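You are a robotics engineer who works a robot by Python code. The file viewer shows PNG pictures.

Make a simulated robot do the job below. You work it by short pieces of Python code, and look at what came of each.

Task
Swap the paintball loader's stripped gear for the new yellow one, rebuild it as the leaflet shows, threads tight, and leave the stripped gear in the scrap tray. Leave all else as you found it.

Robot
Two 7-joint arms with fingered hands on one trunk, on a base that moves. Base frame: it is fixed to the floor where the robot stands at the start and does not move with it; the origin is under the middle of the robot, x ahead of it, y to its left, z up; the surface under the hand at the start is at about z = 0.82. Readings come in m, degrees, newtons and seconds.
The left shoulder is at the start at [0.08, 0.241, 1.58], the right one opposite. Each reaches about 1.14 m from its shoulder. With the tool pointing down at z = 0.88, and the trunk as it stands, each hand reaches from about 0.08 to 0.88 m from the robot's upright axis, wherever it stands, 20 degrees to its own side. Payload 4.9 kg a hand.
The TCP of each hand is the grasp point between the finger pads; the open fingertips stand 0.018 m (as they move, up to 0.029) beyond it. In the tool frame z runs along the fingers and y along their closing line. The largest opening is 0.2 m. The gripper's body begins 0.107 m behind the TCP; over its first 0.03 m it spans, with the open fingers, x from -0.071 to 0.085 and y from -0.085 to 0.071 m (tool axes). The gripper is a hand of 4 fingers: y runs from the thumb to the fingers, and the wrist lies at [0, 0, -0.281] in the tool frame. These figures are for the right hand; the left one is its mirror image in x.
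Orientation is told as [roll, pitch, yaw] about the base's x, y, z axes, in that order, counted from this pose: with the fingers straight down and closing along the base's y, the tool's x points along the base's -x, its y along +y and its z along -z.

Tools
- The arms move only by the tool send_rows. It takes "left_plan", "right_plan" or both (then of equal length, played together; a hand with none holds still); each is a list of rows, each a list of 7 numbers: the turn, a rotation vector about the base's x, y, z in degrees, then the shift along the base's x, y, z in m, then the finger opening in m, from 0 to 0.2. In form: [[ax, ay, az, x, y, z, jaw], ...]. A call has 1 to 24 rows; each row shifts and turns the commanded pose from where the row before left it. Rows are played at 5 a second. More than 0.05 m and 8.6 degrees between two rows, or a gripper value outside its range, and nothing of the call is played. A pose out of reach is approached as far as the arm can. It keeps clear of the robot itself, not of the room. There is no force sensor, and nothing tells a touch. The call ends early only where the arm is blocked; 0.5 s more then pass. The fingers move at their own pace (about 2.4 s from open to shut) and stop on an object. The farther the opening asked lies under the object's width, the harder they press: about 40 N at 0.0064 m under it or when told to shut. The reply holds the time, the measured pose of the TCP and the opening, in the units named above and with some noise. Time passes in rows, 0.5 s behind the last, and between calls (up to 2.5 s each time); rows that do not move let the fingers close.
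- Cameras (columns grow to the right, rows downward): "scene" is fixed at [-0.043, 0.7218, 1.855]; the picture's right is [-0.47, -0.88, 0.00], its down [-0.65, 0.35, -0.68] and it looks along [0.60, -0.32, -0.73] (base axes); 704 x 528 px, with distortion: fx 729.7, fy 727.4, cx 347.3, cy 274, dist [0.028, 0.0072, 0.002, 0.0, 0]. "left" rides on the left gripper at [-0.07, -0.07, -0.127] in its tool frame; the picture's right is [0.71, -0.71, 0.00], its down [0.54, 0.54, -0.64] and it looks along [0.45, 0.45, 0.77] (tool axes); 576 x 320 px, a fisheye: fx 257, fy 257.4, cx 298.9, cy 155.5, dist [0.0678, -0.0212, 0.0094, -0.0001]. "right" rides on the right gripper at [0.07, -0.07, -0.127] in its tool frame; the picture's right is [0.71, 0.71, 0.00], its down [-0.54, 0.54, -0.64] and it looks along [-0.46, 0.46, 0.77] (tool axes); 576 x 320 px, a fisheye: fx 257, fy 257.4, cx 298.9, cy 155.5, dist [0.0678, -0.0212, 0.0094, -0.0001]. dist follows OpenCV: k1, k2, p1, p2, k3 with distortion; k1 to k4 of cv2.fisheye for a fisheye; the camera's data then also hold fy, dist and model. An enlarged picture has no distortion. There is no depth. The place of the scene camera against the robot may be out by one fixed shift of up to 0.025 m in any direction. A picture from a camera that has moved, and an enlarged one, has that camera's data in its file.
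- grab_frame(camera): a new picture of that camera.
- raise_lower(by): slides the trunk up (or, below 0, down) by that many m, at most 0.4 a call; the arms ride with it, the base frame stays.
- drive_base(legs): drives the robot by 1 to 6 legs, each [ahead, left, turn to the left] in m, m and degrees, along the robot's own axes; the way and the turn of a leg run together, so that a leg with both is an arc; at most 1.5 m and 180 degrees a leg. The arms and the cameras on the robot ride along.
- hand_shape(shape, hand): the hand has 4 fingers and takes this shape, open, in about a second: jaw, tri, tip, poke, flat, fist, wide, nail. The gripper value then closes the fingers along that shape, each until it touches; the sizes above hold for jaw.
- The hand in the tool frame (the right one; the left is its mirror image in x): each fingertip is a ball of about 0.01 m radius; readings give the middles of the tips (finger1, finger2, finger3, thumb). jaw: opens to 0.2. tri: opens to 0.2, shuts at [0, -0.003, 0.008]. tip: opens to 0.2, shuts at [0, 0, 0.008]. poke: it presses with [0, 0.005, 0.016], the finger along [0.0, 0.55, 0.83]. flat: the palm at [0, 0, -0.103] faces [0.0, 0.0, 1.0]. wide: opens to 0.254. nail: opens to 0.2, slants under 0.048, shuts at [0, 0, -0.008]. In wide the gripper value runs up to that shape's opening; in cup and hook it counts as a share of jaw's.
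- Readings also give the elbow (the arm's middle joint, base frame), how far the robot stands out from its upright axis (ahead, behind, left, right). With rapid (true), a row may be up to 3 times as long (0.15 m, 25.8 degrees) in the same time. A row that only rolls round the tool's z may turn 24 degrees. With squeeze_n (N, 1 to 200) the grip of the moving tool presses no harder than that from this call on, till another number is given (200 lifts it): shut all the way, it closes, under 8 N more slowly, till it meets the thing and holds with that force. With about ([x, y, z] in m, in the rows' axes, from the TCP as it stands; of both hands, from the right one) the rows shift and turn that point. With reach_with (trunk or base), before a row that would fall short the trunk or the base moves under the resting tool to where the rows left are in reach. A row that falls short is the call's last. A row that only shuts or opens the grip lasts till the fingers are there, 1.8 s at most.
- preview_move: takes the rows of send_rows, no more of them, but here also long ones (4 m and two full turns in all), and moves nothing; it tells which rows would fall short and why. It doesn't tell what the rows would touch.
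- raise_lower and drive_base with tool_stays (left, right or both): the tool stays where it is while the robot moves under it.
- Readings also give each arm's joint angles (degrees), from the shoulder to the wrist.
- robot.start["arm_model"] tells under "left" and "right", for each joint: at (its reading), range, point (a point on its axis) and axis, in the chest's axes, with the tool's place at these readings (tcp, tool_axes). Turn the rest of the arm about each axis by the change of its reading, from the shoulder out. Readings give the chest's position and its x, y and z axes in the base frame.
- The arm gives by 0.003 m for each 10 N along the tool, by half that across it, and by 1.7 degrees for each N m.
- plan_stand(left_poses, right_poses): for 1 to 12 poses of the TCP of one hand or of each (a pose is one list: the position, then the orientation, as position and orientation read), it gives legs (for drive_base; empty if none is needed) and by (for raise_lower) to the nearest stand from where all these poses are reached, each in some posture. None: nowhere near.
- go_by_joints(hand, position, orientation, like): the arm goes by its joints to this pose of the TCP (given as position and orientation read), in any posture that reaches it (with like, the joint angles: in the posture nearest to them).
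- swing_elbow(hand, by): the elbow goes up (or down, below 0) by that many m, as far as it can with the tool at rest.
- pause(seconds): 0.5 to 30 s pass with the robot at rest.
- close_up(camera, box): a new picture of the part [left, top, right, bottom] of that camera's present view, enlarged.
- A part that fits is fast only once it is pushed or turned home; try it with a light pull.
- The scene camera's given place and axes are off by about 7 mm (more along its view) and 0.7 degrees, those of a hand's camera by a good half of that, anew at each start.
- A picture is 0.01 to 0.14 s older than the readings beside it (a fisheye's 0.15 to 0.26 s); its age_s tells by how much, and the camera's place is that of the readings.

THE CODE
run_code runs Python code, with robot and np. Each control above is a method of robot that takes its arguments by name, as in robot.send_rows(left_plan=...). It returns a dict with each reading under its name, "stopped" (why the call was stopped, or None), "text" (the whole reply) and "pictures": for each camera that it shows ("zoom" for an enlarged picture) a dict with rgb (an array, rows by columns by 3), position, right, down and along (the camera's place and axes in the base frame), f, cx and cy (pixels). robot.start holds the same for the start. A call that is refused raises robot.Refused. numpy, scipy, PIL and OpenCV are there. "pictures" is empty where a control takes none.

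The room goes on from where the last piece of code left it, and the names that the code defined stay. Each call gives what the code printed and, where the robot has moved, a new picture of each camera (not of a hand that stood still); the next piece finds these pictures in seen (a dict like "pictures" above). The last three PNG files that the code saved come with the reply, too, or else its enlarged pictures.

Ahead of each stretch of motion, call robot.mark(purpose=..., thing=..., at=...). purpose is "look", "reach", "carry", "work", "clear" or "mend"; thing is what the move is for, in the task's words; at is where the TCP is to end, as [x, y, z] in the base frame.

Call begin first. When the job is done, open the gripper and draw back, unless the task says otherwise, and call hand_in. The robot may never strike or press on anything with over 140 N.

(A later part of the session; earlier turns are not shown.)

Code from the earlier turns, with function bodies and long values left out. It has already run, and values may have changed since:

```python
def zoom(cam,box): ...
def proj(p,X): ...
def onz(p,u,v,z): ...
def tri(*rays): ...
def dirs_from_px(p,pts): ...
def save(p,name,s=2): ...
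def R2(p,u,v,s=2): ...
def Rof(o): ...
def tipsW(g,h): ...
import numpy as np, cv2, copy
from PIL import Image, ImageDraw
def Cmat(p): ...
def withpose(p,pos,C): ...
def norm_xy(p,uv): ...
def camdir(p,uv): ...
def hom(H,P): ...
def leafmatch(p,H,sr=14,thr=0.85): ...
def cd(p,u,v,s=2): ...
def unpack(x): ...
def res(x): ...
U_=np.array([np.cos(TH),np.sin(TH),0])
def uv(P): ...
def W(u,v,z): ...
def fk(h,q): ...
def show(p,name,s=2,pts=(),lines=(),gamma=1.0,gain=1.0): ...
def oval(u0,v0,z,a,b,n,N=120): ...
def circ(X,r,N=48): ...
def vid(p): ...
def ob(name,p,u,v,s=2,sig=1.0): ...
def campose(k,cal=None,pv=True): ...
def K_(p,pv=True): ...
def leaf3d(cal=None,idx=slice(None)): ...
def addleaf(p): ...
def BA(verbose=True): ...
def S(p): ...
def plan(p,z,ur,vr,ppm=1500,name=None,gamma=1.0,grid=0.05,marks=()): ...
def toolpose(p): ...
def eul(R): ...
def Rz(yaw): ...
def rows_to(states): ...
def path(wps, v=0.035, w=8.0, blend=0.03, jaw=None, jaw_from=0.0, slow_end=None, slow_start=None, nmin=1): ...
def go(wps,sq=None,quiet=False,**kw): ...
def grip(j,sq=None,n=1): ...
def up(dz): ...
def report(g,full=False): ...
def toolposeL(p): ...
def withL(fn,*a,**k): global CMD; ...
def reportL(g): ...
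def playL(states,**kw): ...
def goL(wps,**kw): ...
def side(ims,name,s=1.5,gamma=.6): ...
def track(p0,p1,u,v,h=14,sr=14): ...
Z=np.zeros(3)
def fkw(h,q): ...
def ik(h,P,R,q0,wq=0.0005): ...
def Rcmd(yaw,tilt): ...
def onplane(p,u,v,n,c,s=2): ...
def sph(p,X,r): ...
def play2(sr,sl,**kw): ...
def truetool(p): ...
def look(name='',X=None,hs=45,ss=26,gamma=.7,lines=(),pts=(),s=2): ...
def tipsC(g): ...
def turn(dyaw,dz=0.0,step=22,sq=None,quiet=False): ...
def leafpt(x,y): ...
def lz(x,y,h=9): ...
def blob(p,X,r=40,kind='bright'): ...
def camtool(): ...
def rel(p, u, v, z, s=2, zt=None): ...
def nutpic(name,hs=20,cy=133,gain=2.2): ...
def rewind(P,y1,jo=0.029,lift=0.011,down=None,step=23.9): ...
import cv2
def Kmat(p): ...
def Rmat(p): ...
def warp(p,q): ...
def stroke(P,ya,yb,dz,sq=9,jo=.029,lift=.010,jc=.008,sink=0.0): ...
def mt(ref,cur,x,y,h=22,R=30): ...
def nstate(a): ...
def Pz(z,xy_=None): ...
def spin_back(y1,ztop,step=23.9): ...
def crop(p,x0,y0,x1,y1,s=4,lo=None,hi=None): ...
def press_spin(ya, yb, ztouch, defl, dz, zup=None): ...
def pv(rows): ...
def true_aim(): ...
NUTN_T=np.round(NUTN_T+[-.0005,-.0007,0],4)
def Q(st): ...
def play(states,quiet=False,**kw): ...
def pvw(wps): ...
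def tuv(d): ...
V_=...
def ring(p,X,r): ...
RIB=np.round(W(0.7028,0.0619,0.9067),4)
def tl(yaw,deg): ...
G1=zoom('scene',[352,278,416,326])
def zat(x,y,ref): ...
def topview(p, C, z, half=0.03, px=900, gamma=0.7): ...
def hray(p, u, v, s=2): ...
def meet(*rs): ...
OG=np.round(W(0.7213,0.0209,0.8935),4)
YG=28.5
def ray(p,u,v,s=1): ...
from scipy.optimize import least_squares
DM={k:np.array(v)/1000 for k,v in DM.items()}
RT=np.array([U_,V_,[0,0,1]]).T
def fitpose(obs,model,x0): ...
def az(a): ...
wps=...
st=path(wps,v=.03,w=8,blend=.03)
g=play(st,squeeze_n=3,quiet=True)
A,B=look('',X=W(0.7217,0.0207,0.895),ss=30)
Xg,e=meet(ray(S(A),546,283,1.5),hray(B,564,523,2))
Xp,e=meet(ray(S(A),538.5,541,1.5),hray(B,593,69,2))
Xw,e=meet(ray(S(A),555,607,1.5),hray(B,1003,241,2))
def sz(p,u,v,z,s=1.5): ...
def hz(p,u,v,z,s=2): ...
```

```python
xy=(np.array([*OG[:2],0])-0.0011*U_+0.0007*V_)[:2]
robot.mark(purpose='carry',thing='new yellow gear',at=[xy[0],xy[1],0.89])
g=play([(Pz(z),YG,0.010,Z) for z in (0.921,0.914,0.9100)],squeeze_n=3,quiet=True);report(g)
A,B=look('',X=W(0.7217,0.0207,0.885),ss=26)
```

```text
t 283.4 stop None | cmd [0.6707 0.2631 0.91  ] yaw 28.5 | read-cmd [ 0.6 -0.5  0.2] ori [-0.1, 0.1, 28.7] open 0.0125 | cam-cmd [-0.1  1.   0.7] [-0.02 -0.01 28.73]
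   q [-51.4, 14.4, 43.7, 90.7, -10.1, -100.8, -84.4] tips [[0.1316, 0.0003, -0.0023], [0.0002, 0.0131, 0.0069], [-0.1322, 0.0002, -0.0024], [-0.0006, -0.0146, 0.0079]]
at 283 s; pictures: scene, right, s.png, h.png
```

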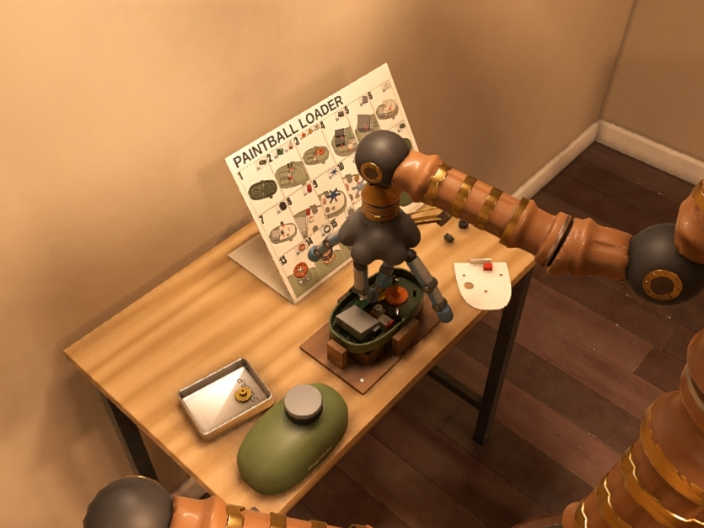

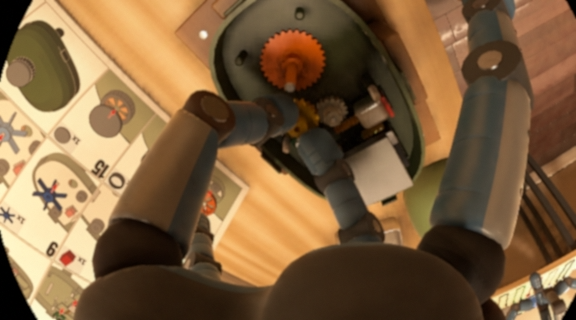

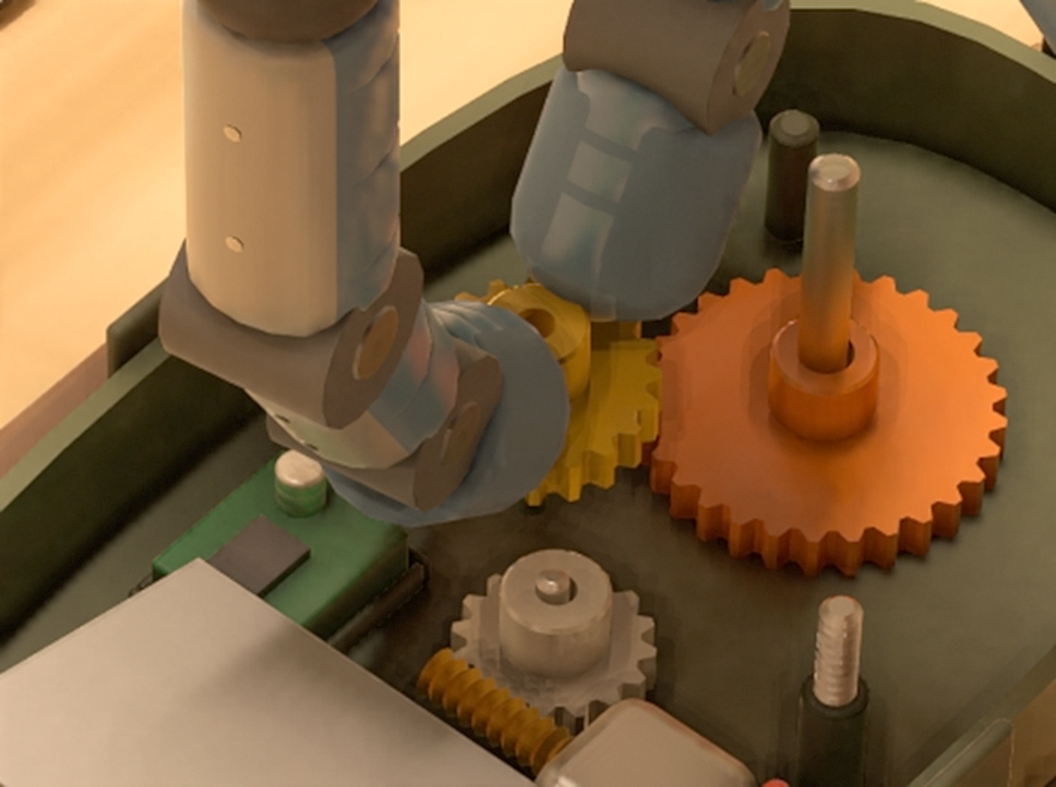

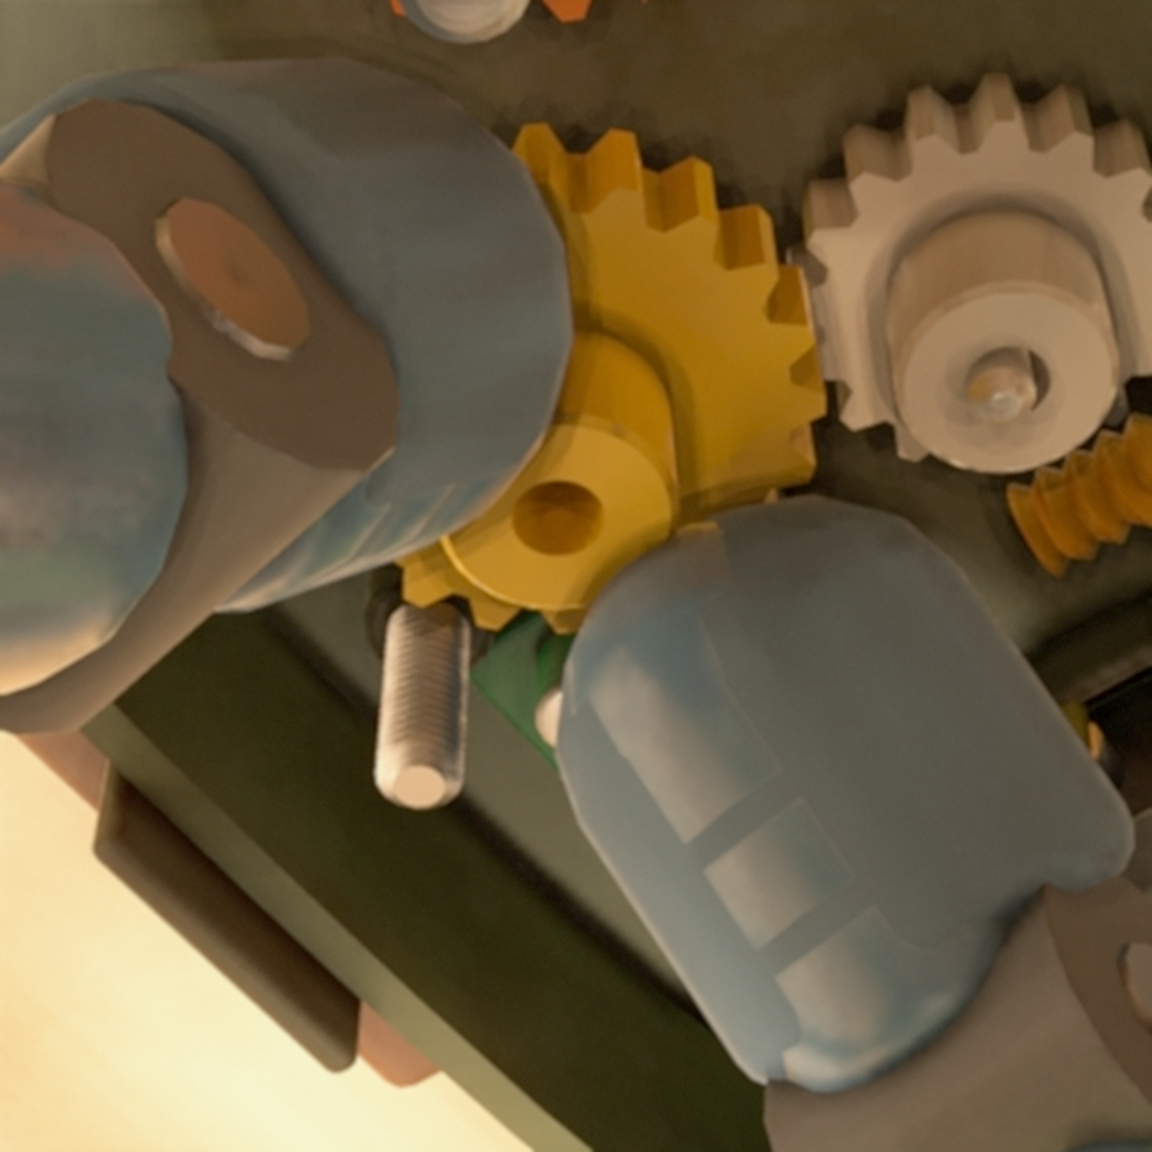

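```python
Xg,e=meet(ray(S(A),538,321,1.5),hray(B,557,518,2));print('gear hole top',Xg,uv(Xg),e)
Xw,e=meet(ray(S(A),551,580,1.5),hray(B,1000,397,2));print('white pin top',Xw,uv(Xw),e)
print('hand white',uv(hz(B,1000,397,0.8826)),'stud',uv(hz(B,421,786,0.898)))
for z in (0.8985,0.8995,0.9005):print(z,uv(sz(A,538,321,z)),uv(hz(B,557,518,z)))
```

```text
gear hole top [0.6724 0.2624 0.8982] [0.7215 0.0204 0.8982] 0.1151691373224678
white pin top [0.6494 0.2729 0.8811] [0.7034 0.0381 0.8811] 0.5929030935705542
hand white [0.7024 0.0369 0.8826] stud [0.7384 0.0307 0.898 ]
0.8985 [0.7214 0.0206 0.8985] [0.7212 0.0202 0.8985]
0.8995 [0.7209 0.0213 0.8995] [0.7208 0.0196 0.8995]
0.9005 [0.7203 0.022  0.9005] [0.7204 0.0191 0.9005]
at 283 s; pictures: none, as the robot has not moved
```

```python
GN1=B
xy=(np.array([*xy,0])-0.0003*U_)[:2]
g=play([(Pz(z),YG,0.010,Z) for z in (0.9085,0.9068,0.905,0.903)],squeeze_n=3,quiet=True);report(g)
A,B=look('',X=W(0.7217,0.0207,0.885),ss=26)
```

```text
t 284.6 stop None | cmd [0.6704 0.263  0.903 ] yaw 28.5 | read-cmd [-0.2 -0.1  0. ] ori [-0.1, 0.1, 28.7] open 0.0124 | cam-cmd [0.9 0.3 0.5] [-0.01 -0.04 28.61]
   q [-51.3, 14.1, 43.6, 90.0, -9.9, -99.9, -84.2] tips [[0.1316, 0.0003, -0.0023], [-0.0006, 0.0127, 0.0069], [-0.1322, 0.0002, -0.0024], [-0.0006, -0.0146, 0.0079]]
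at 285 s; pictures: scene, right, s.png, h.png
```

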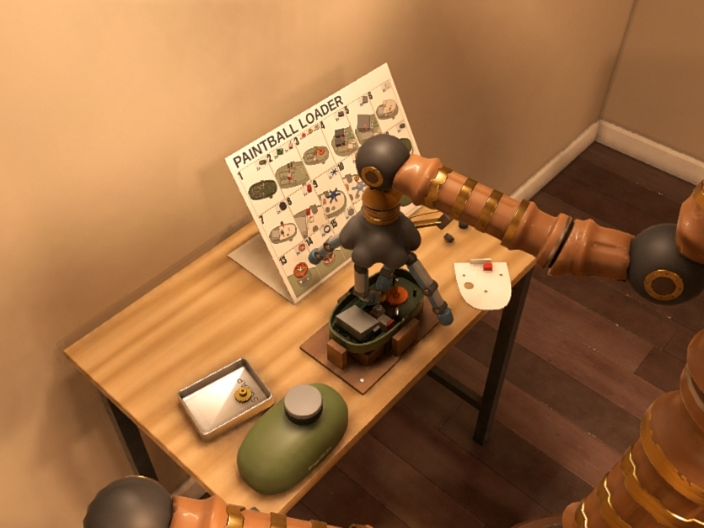

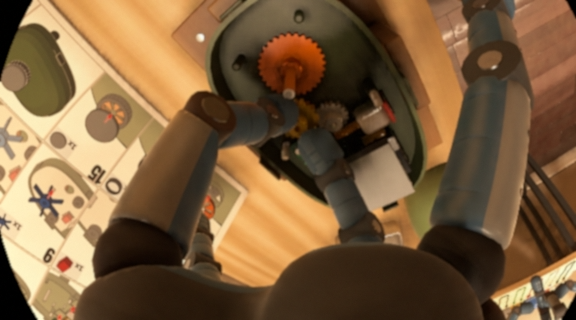

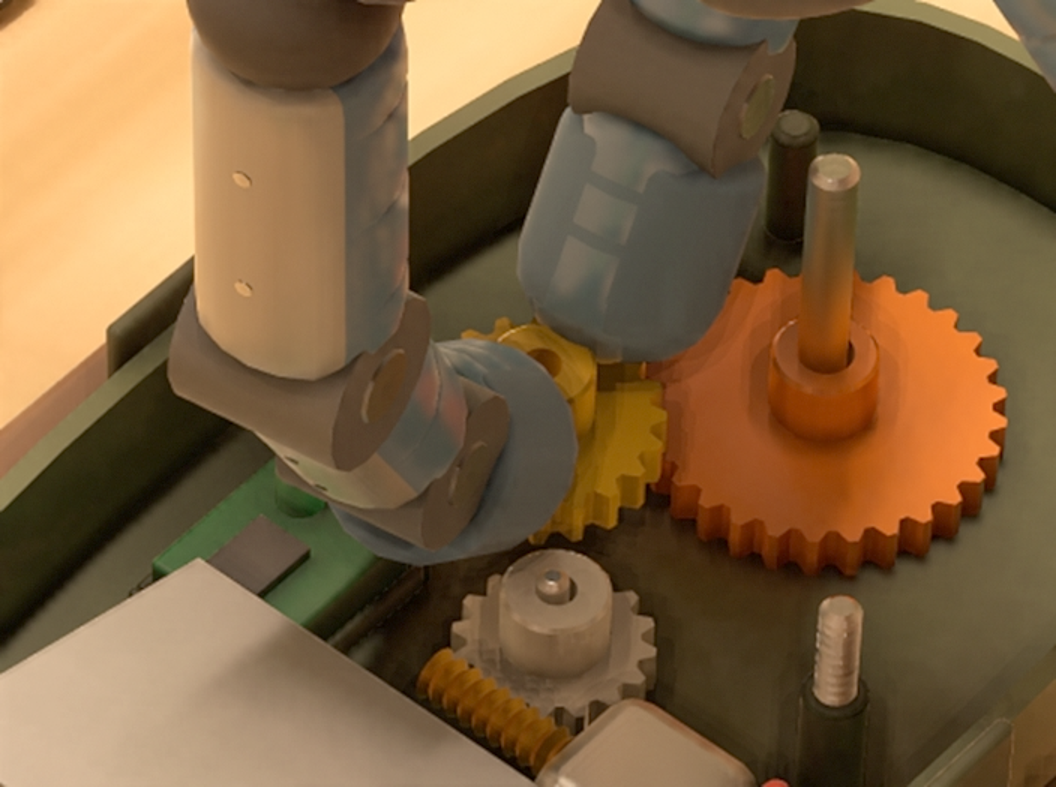

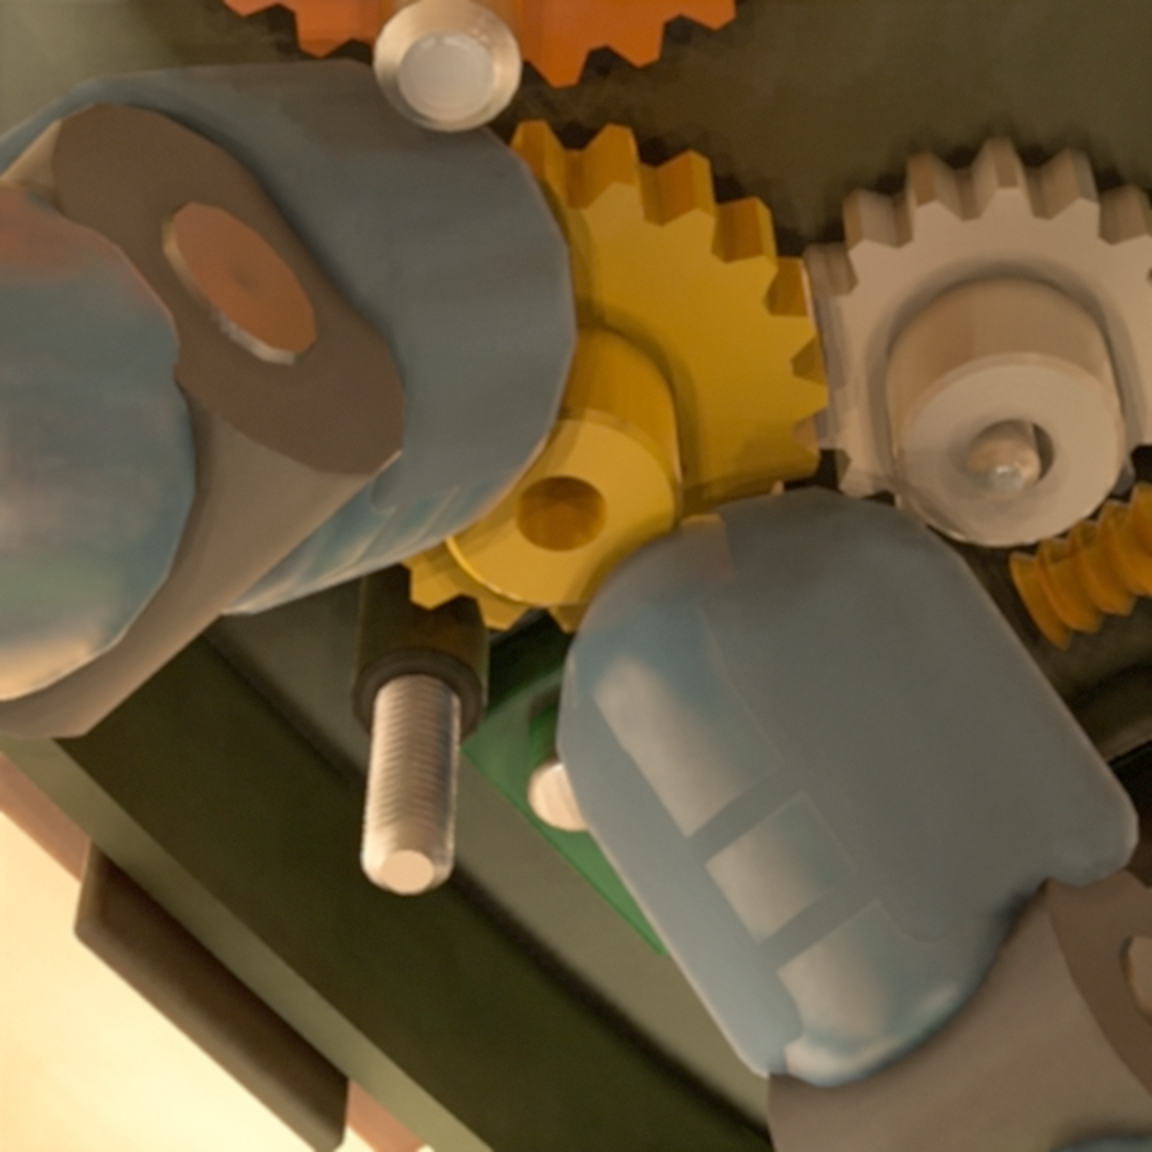

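```python
g=play([(Pz(z),YG,0.010,Z) for z in (0.900,0.897,0.8945,0.8925,0.891)],squeeze_n=3,quiet=True);report(g)
A,B=look('',X=W(0.7217,0.0207,0.880),ss=26)
```

```text
t 285.9 stop None | cmd [0.6704 0.263  0.891 ] yaw 28.5 | read-cmd [-0.2 -0.2  0.9] ori [-0.1, 0.0, 28.7] open 0.0126 | cam-cmd [1.2 0.5 0.6] [-0.03 -0.11 28.64]
   q [-51.1, 14.1, 43.5, 88.4, -9.7, -98.4, -84.0] tips [[0.1316, 0.0003, -0.0023], [-0.001, 0.0132, 0.0058], [-0.1322, 0.0002, -0.0024], [-0.0006, -0.0146, 0.0079]]
at 286 s; pictures: scene, right, s.png, h.png
```

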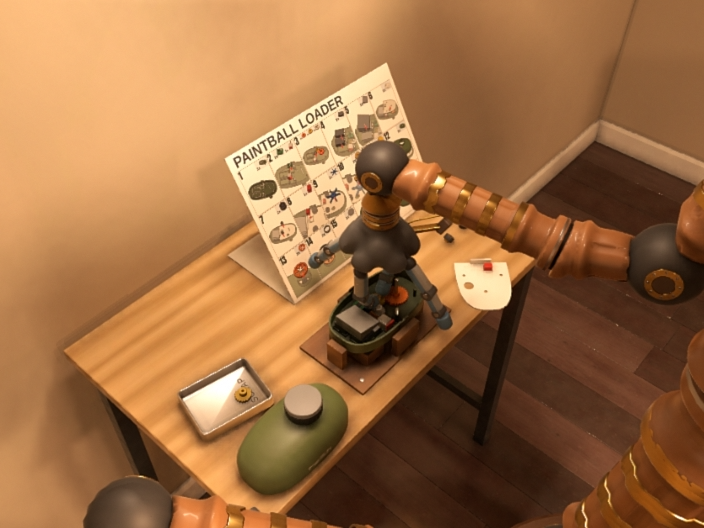

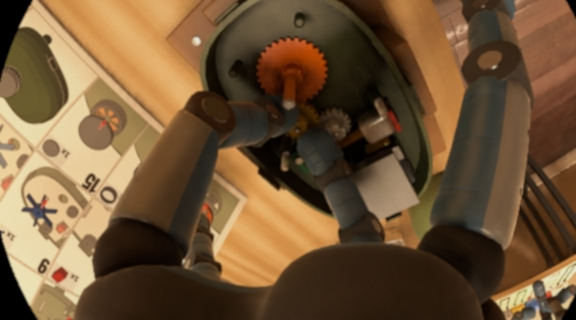

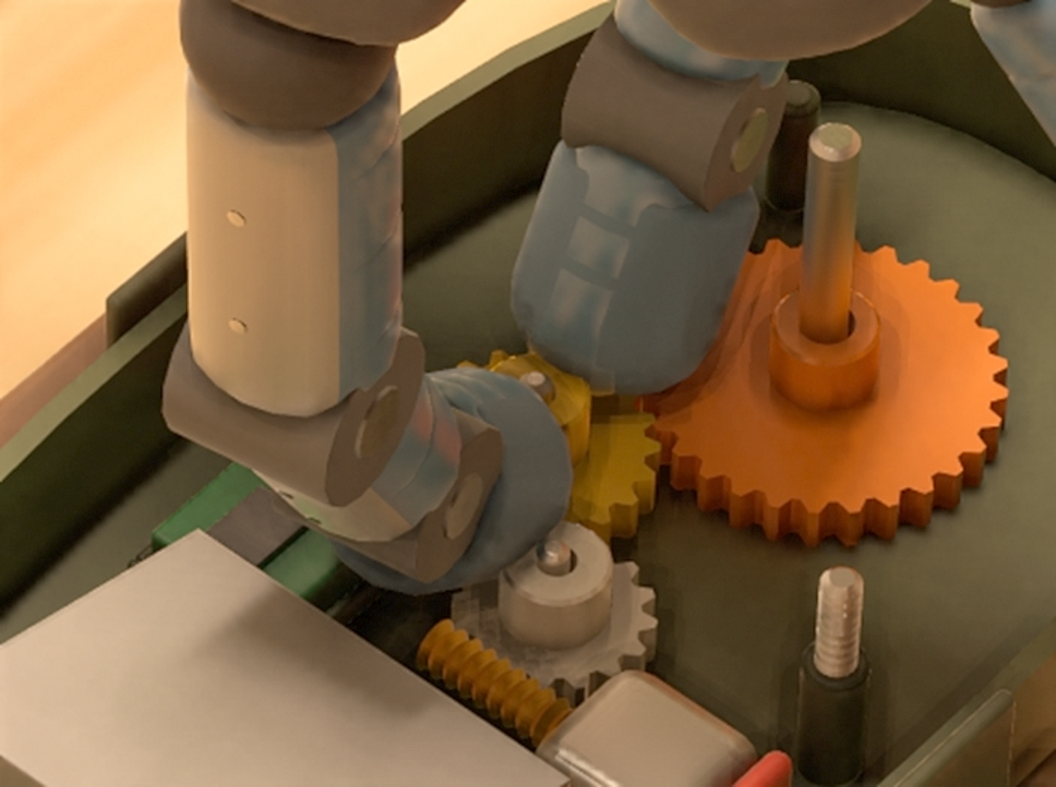

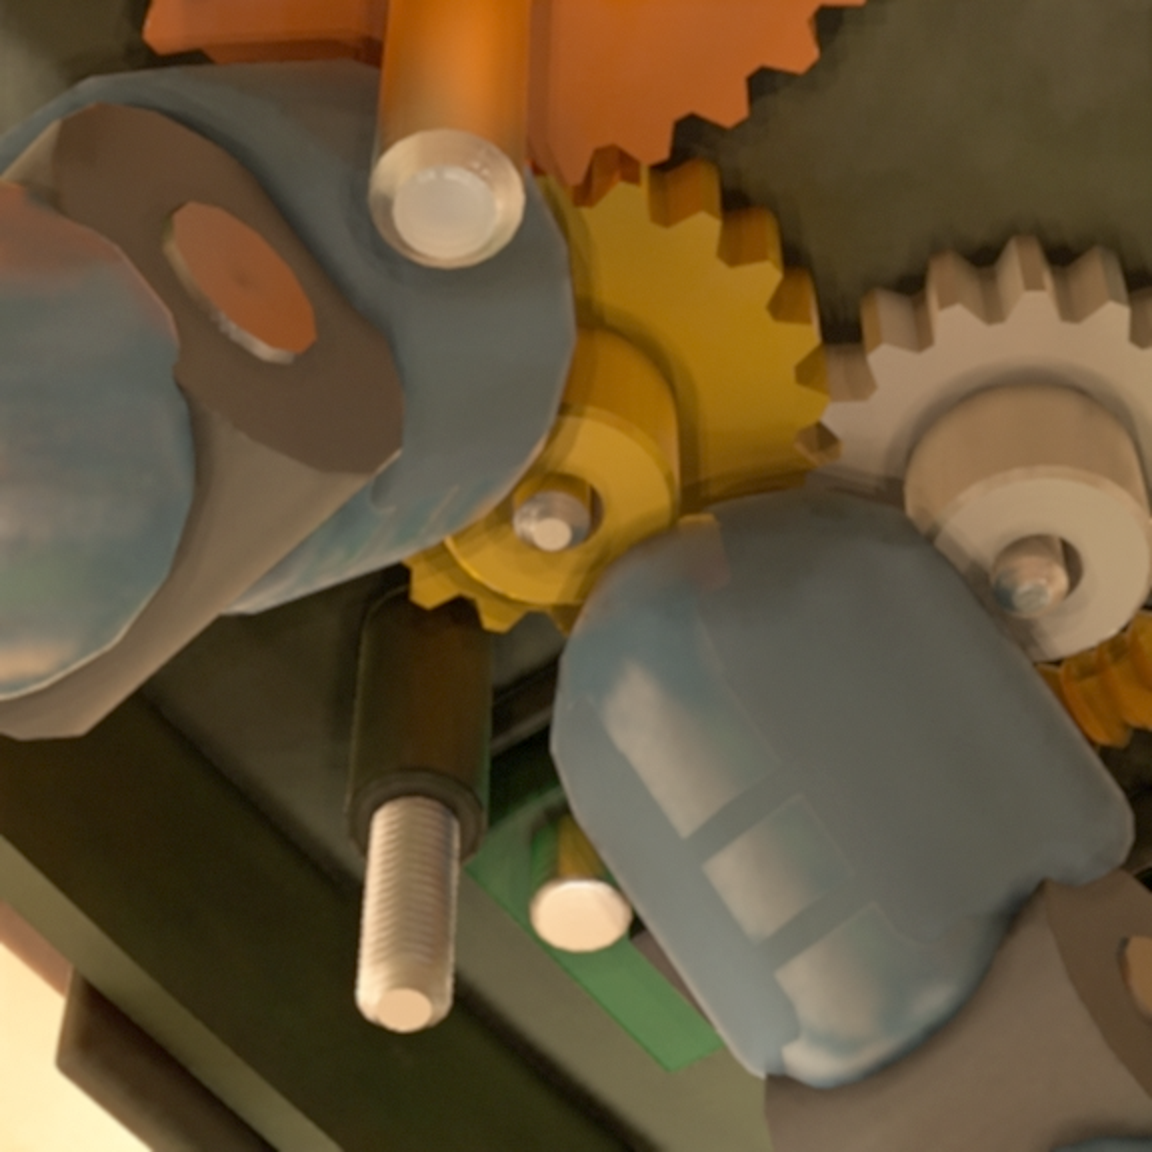

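```python
robot.mark(purpose='clear',thing='new yellow gear',at=Pz(0.93).tolist())
g=play([(Pz(0.8915),YG,0.018,Z),(Pz(0.896),YG,0.018,Z),(Pz(0.908),YG,0.018,Z),(Pz(0.930),YG,0.018,Z)],squeeze_n=3,quiet=True);report(g)
A,B=look('',X=W(0.7217,0.0207,0.880),ss=26)
print(DM)
```

```text
t 287.6 stop None | cmd [0.6704 0.263  0.93  ] yaw 28.5 | read-cmd [ 0.6 -0.3  0.1] ori [-0.1, 0.0, 28.7] open 0.0182 | cam-cmd [ 1.  -0.3  1.9] [-0.05 -0.07 28.73]
   q [-52.5, 14.9, 45.0, 93.2, -10.8, -103.4, -85.1] tips [[0.1453, 0.0009, -0.013], [0.0003, 0.0179, 0.0079], [-0.1426, 0.0001, -0.01], [-0.0001, -0.0183, 0.0081]]
{'hf': array([ 0.0358, -0.0306,  0.    ]), 'hn': array([-0.0357, -0.0307,  0.    ]), 'hs': array([ 0.0002, -0.0725,  0.    ]), 'big': array([-0.0296, -0.0579,  0.    ]), 'cf': array([0.0505, 0.0027, 0.    ]), 'cn': array([-0.0505,  0.0027,  0.    ]), 'bff': array([ 0.0194, -0.0202,  0.012 ]), 'bnf': array([ 0.0043, -0.0203,  0.012 ]), 'bnb': array([ 0.0041, -0.0092,  0.012 ]), 'bfb': array([ 0.0192, -0.0089,  0.012 ]), 'rfb': array([0.0194, 0.0018, 0.0127]), 'rf': array([0.0194, 0.    , 0.0127]), 'rn': array([-0.0194,  0.    ,  0.0127])}
at 288 s; pictures: scene, right, s.png, h.png
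```

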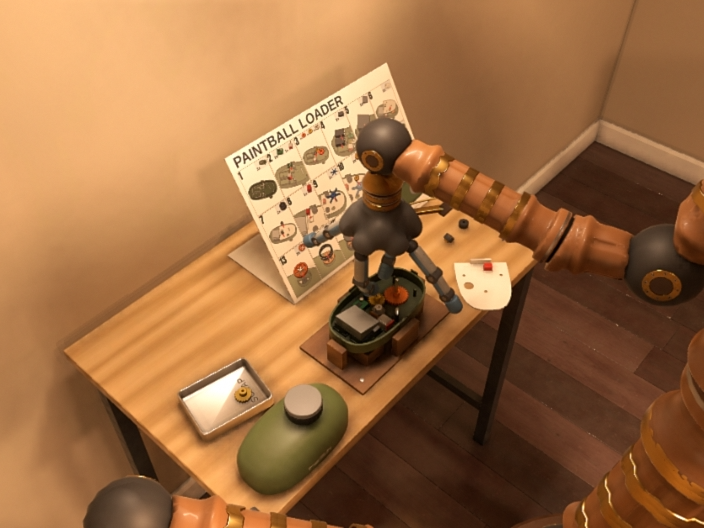

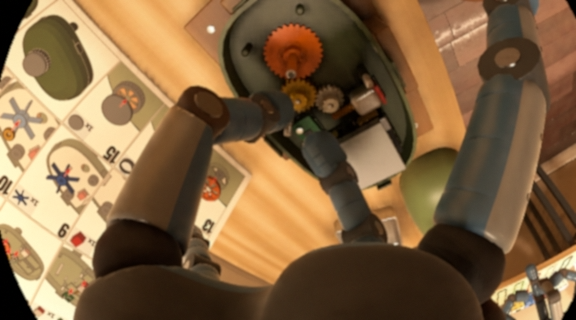

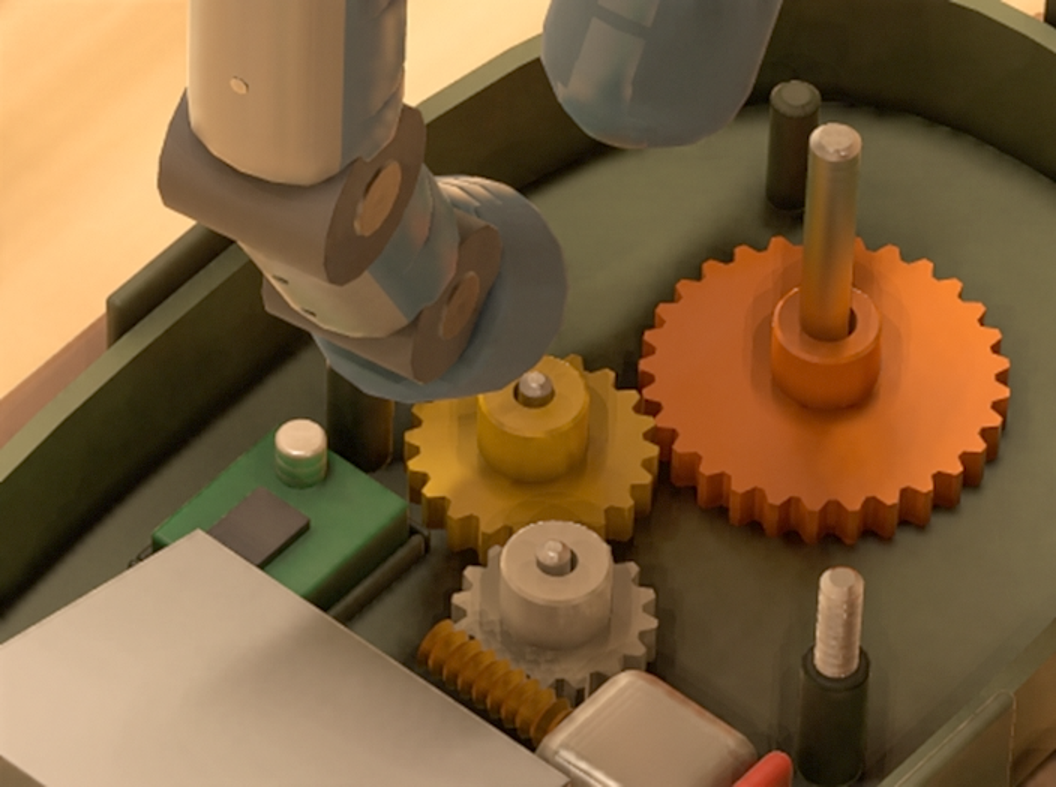

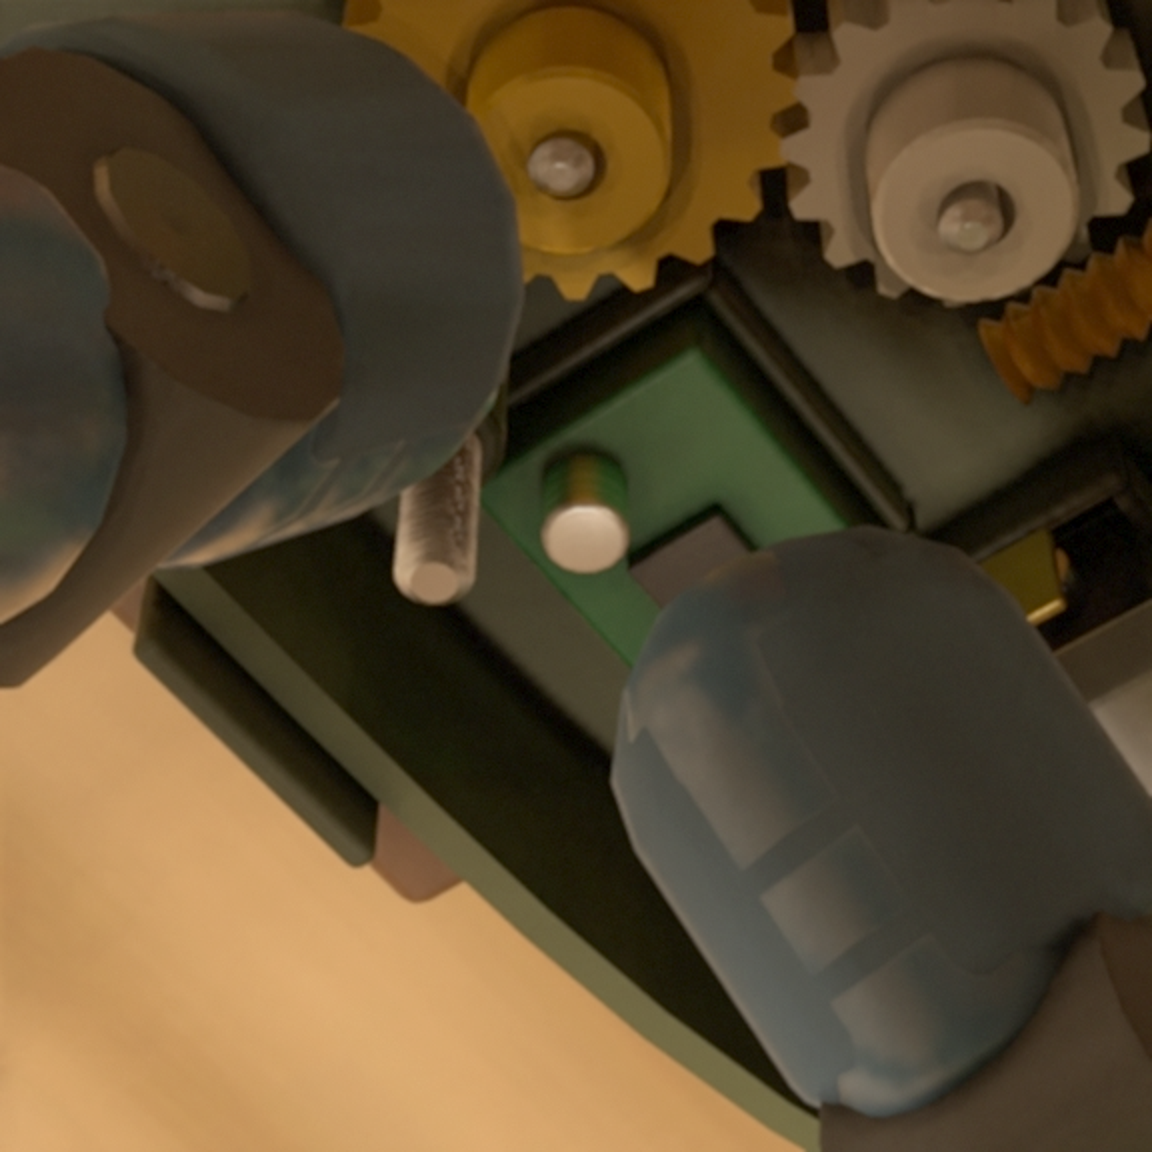

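```python
G2=A;GN2=B
print('hub hole',uv(meet(ray(S(A),534,393,1.5),hray(B,567,161,2))[0]),'pin top',uv(meet(ray(S(A),535,379,1.5),hray(B,560,172,2))[0]),'stud',uv(hz(B,435,581,0.898)))
show(warp(S(G1),S(A)),'g1.png',s=1.5,gamma=.7)
D=zoom('scene',[440,245,530,313]);show(S(D),'deck.png',s=1.5,gamma=1.0)
N=zoom('scene',[432,205,484,250]);show(S(N),'nuts.png',s=1.5,gamma=.6)
```

```text
hub hole [0.721  0.0203 0.8802] pin top [0.7213 0.0199 0.8821] stud [0.7381 0.0308 0.898 ]
at 288 s; pictures: g1.png, deck.png, nuts.png
```

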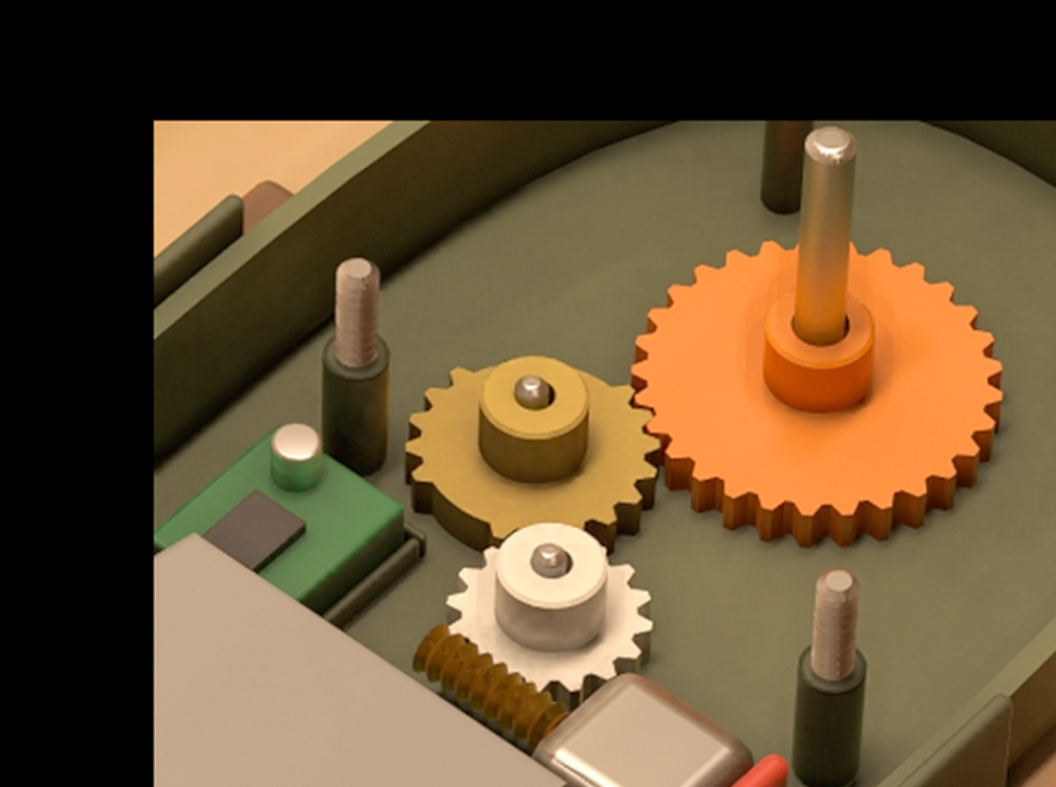

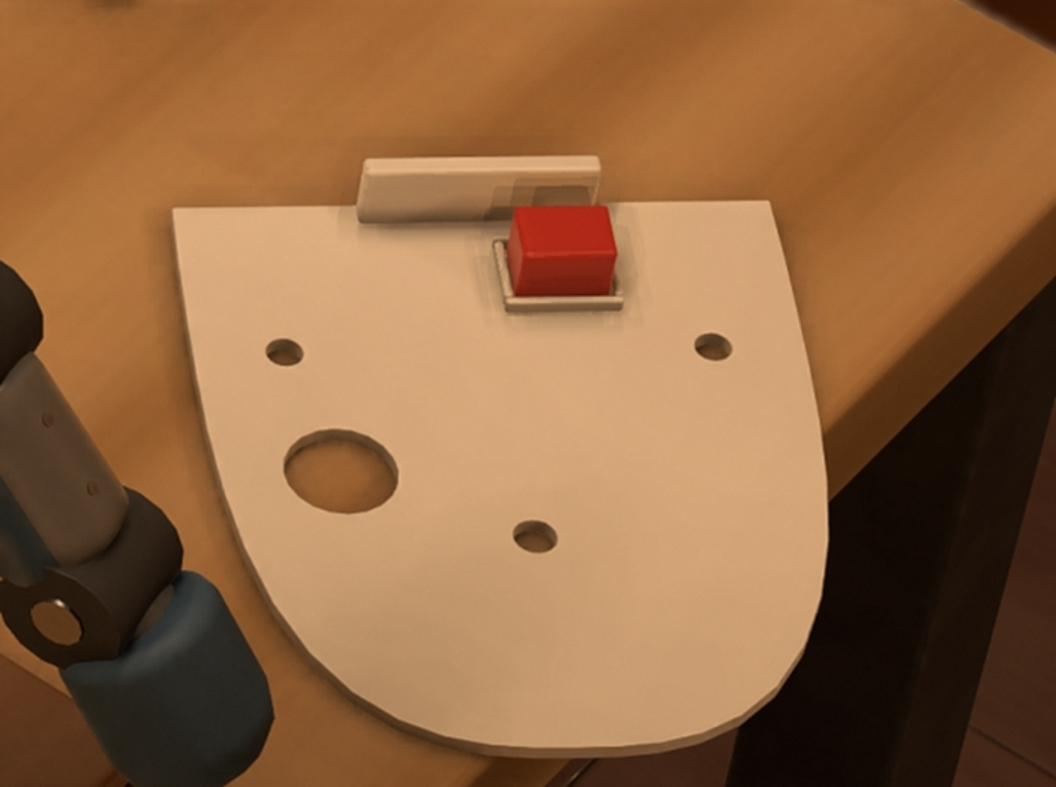

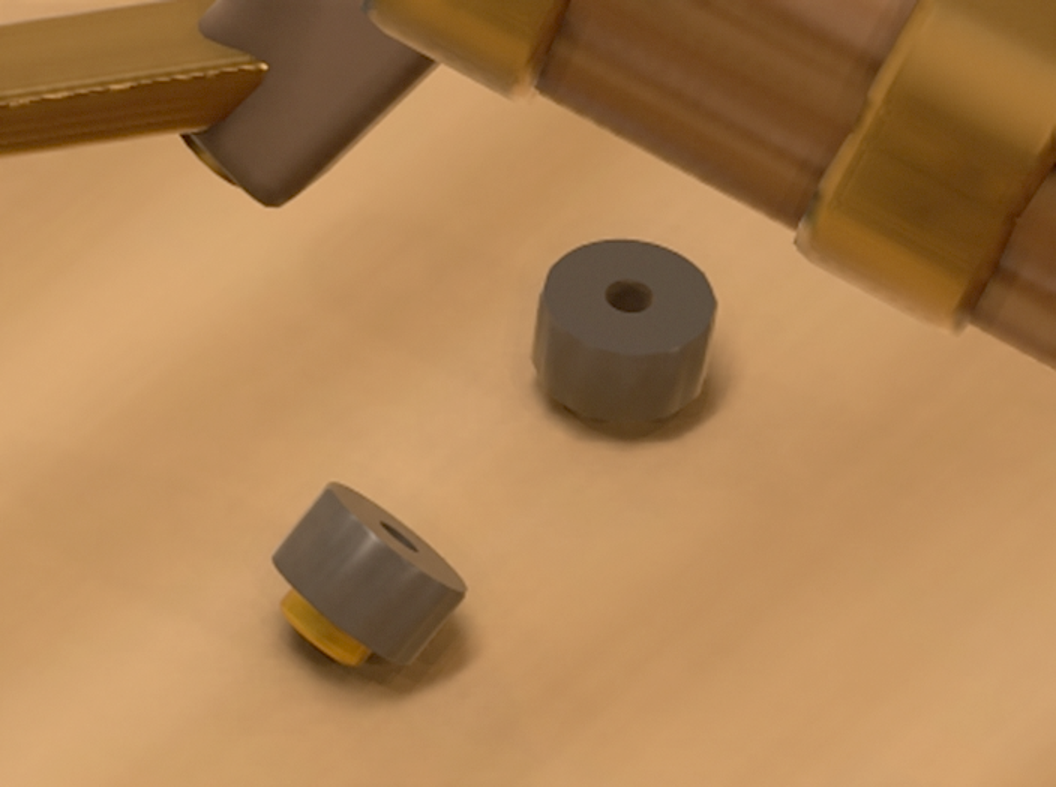

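```python
Sd=S(D)
obs=[(k,ray(Sd,*p,1.5)) for k,p in dict(hn=(284,352),hf=(713,347),hs=(535,537),big=(341,471),cn=(173,209),cf=(769,201),rn=(365,161),rf=(598,158)).items()]
x,Rd,td,e=fitpose(obs,DM,[0.663,-0.224,0.8205,0,0,-137.5]);print(x,e)
def fitflat(obs,z,x0):
    def res(x):
        R=RT@Rz(x[2]);t=W(x[0],x[1],z);return np.concatenate([(np.eye(3)-np.outer(d,d))@(t+R@DM[k]-o)*1000 for k,(o,d) in obs])
    r=least_squares(res,x0,x_scale=[.001,.001,1]);return r.x,np.linalg.norm(r.fun.reshape(-1,3),axis=1)
for z in (0.8205,0.8215,0.8225): print(z,fitflat(obs,z,[0.663,-0.224,-137.5]))
print(RIB,uv(RIB))
ims=[]
for n in ['DK%d'%i for i in range(1,10)]:
    p=globals().get(n)
    if p is None: continue
    print(n,type(p),p['rgb'].shape if isinstance(p,dict) else None)
    if isinstance(p,dict): ims.append(cv2.resize(((p['rgb']/255.)**.7*255).astype(np.uint8),(420,420)))
while len(ims)<9: ims.append(np.zeros((420,420,3),np.uint8))
Image.fromarray(np.vstack([np.hstack(ims[i*3:i*3+3]) for i in range(3)])).save('dk.png')
```

```text
[   0.657    -0.2156    0.8253   -0.0733   -0.1075 -137.3023] [0.2142 0.3019 0.142  0.1547 0.4389 0.2139 0.5499 0.512 ]
0.8205 (array([   0.6592,   -0.2198, -137.2888]), array([0.2365, 0.3233, 0.3373, 0.084 , 0.2769, 0.2223, 0.6931, 0.6639]))
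0.8215 (array([   0.6587,   -0.2189, -137.2847]), array([0.2269, 0.3055, 0.3017, 0.0654, 0.3052, 0.1867, 0.6634, 0.6361]))
0.8225 (array([   0.6583,   -0.218 , -137.2806]), array([0.2211, 0.2919, 0.2671, 0.0607, 0.339 , 0.159 , 0.6336, 0.6088]))
[0.6408 0.2952 0.9067] [0.7028 0.0619 0.9067]
DK1 <class 'dict'> (576, 576, 3)
DK2 <class 'dict'> (576, 576, 3)
DK3 <class 'dict'> (576, 576, 3)
DK4 <class 'dict'> (576, 576, 3)
DK5 <class 'dict'> (576, 576, 3)
DK6 <class 'dict'> (576, 576, 3)
DK7 <class 'dict'> (576, 576, 3)
DK8 <class 'dict'> (576, 576, 3)
DK9 <class 'dict'> (576, 576, 3)
at 288 s; pictures: dk.png
```

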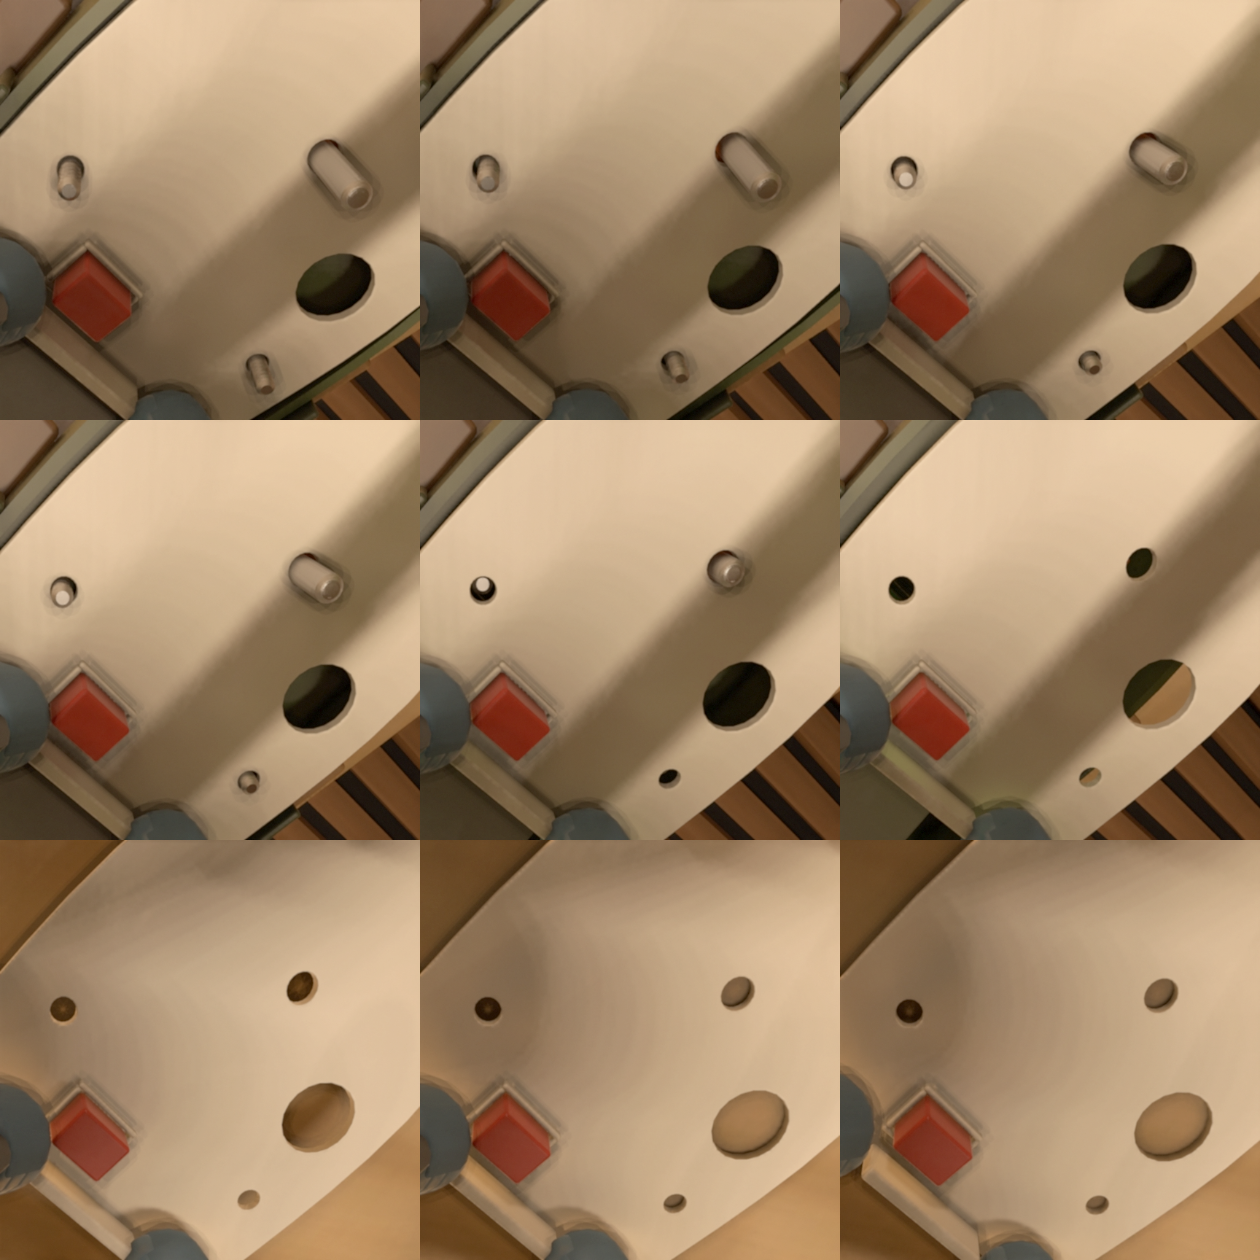

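```python
nn=sz(N,628,296,0.8338);print('near nut',uv(nn),uv(NUTN_T))
print('far nut hole at z .829',uv(sz(N,398,535,0.830)))
c=np.array([0.659,-0.219]);b=np.array([np.cos(np.radians(-47.3)),np.sin(np.radians(-47.3))])
for r in (0.146,0.135,0.125,0.115,0.105):
    p=c+b*r;print(r,p,'to nut',np.linalg.norm(p-uv(nn)[:2])*1000,'to cone',np.linalg.norm(p-[0.785,-0.345])*1000,'to paddle',np.linalg.norm(p-[0.66,-0.34])*1000,'other',c-b*r)
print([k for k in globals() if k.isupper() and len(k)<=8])
```

```text
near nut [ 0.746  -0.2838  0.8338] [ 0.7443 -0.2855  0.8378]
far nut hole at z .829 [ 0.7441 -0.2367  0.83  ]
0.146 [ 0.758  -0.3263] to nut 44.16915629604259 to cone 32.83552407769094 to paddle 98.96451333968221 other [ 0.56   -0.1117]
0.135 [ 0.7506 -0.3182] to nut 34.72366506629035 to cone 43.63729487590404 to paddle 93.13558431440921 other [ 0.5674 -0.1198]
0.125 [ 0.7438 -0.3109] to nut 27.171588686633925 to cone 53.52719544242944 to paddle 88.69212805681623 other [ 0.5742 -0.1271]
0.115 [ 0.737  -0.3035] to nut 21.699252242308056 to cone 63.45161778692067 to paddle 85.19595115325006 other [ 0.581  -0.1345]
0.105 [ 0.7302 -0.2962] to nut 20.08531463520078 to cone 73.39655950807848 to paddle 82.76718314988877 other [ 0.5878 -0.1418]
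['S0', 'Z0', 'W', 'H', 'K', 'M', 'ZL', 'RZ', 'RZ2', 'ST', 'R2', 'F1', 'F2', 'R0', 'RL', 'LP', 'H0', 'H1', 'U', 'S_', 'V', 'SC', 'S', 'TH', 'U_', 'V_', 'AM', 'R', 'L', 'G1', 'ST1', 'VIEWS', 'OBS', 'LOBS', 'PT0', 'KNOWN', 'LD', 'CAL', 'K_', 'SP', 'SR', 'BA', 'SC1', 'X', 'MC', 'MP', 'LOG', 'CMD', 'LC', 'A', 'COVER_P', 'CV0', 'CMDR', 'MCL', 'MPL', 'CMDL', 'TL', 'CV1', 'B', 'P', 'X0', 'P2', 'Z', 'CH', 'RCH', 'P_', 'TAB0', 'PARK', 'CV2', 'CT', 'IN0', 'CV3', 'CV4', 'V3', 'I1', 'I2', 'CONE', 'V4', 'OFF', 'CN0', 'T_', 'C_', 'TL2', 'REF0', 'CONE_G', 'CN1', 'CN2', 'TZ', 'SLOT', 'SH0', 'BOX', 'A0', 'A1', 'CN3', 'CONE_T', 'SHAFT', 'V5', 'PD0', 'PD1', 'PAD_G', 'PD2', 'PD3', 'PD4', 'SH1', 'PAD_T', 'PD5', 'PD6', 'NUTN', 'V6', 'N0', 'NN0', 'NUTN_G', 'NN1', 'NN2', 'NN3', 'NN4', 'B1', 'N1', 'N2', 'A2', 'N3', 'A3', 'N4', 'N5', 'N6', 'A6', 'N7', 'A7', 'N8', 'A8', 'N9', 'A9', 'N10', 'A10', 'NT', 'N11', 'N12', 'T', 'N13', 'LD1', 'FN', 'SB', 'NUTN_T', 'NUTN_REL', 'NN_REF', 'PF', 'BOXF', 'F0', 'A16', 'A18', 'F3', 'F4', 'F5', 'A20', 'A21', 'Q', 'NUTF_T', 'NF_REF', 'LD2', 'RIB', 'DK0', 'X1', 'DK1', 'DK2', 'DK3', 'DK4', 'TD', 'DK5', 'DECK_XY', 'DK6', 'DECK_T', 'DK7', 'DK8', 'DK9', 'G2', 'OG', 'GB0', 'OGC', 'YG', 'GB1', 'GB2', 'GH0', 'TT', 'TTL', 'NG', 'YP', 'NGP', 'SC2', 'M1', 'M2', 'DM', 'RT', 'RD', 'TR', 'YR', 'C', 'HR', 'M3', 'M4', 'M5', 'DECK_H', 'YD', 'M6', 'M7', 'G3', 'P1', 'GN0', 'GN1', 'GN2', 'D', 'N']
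at 288 s; pictures: none, as the robot has not moved
```

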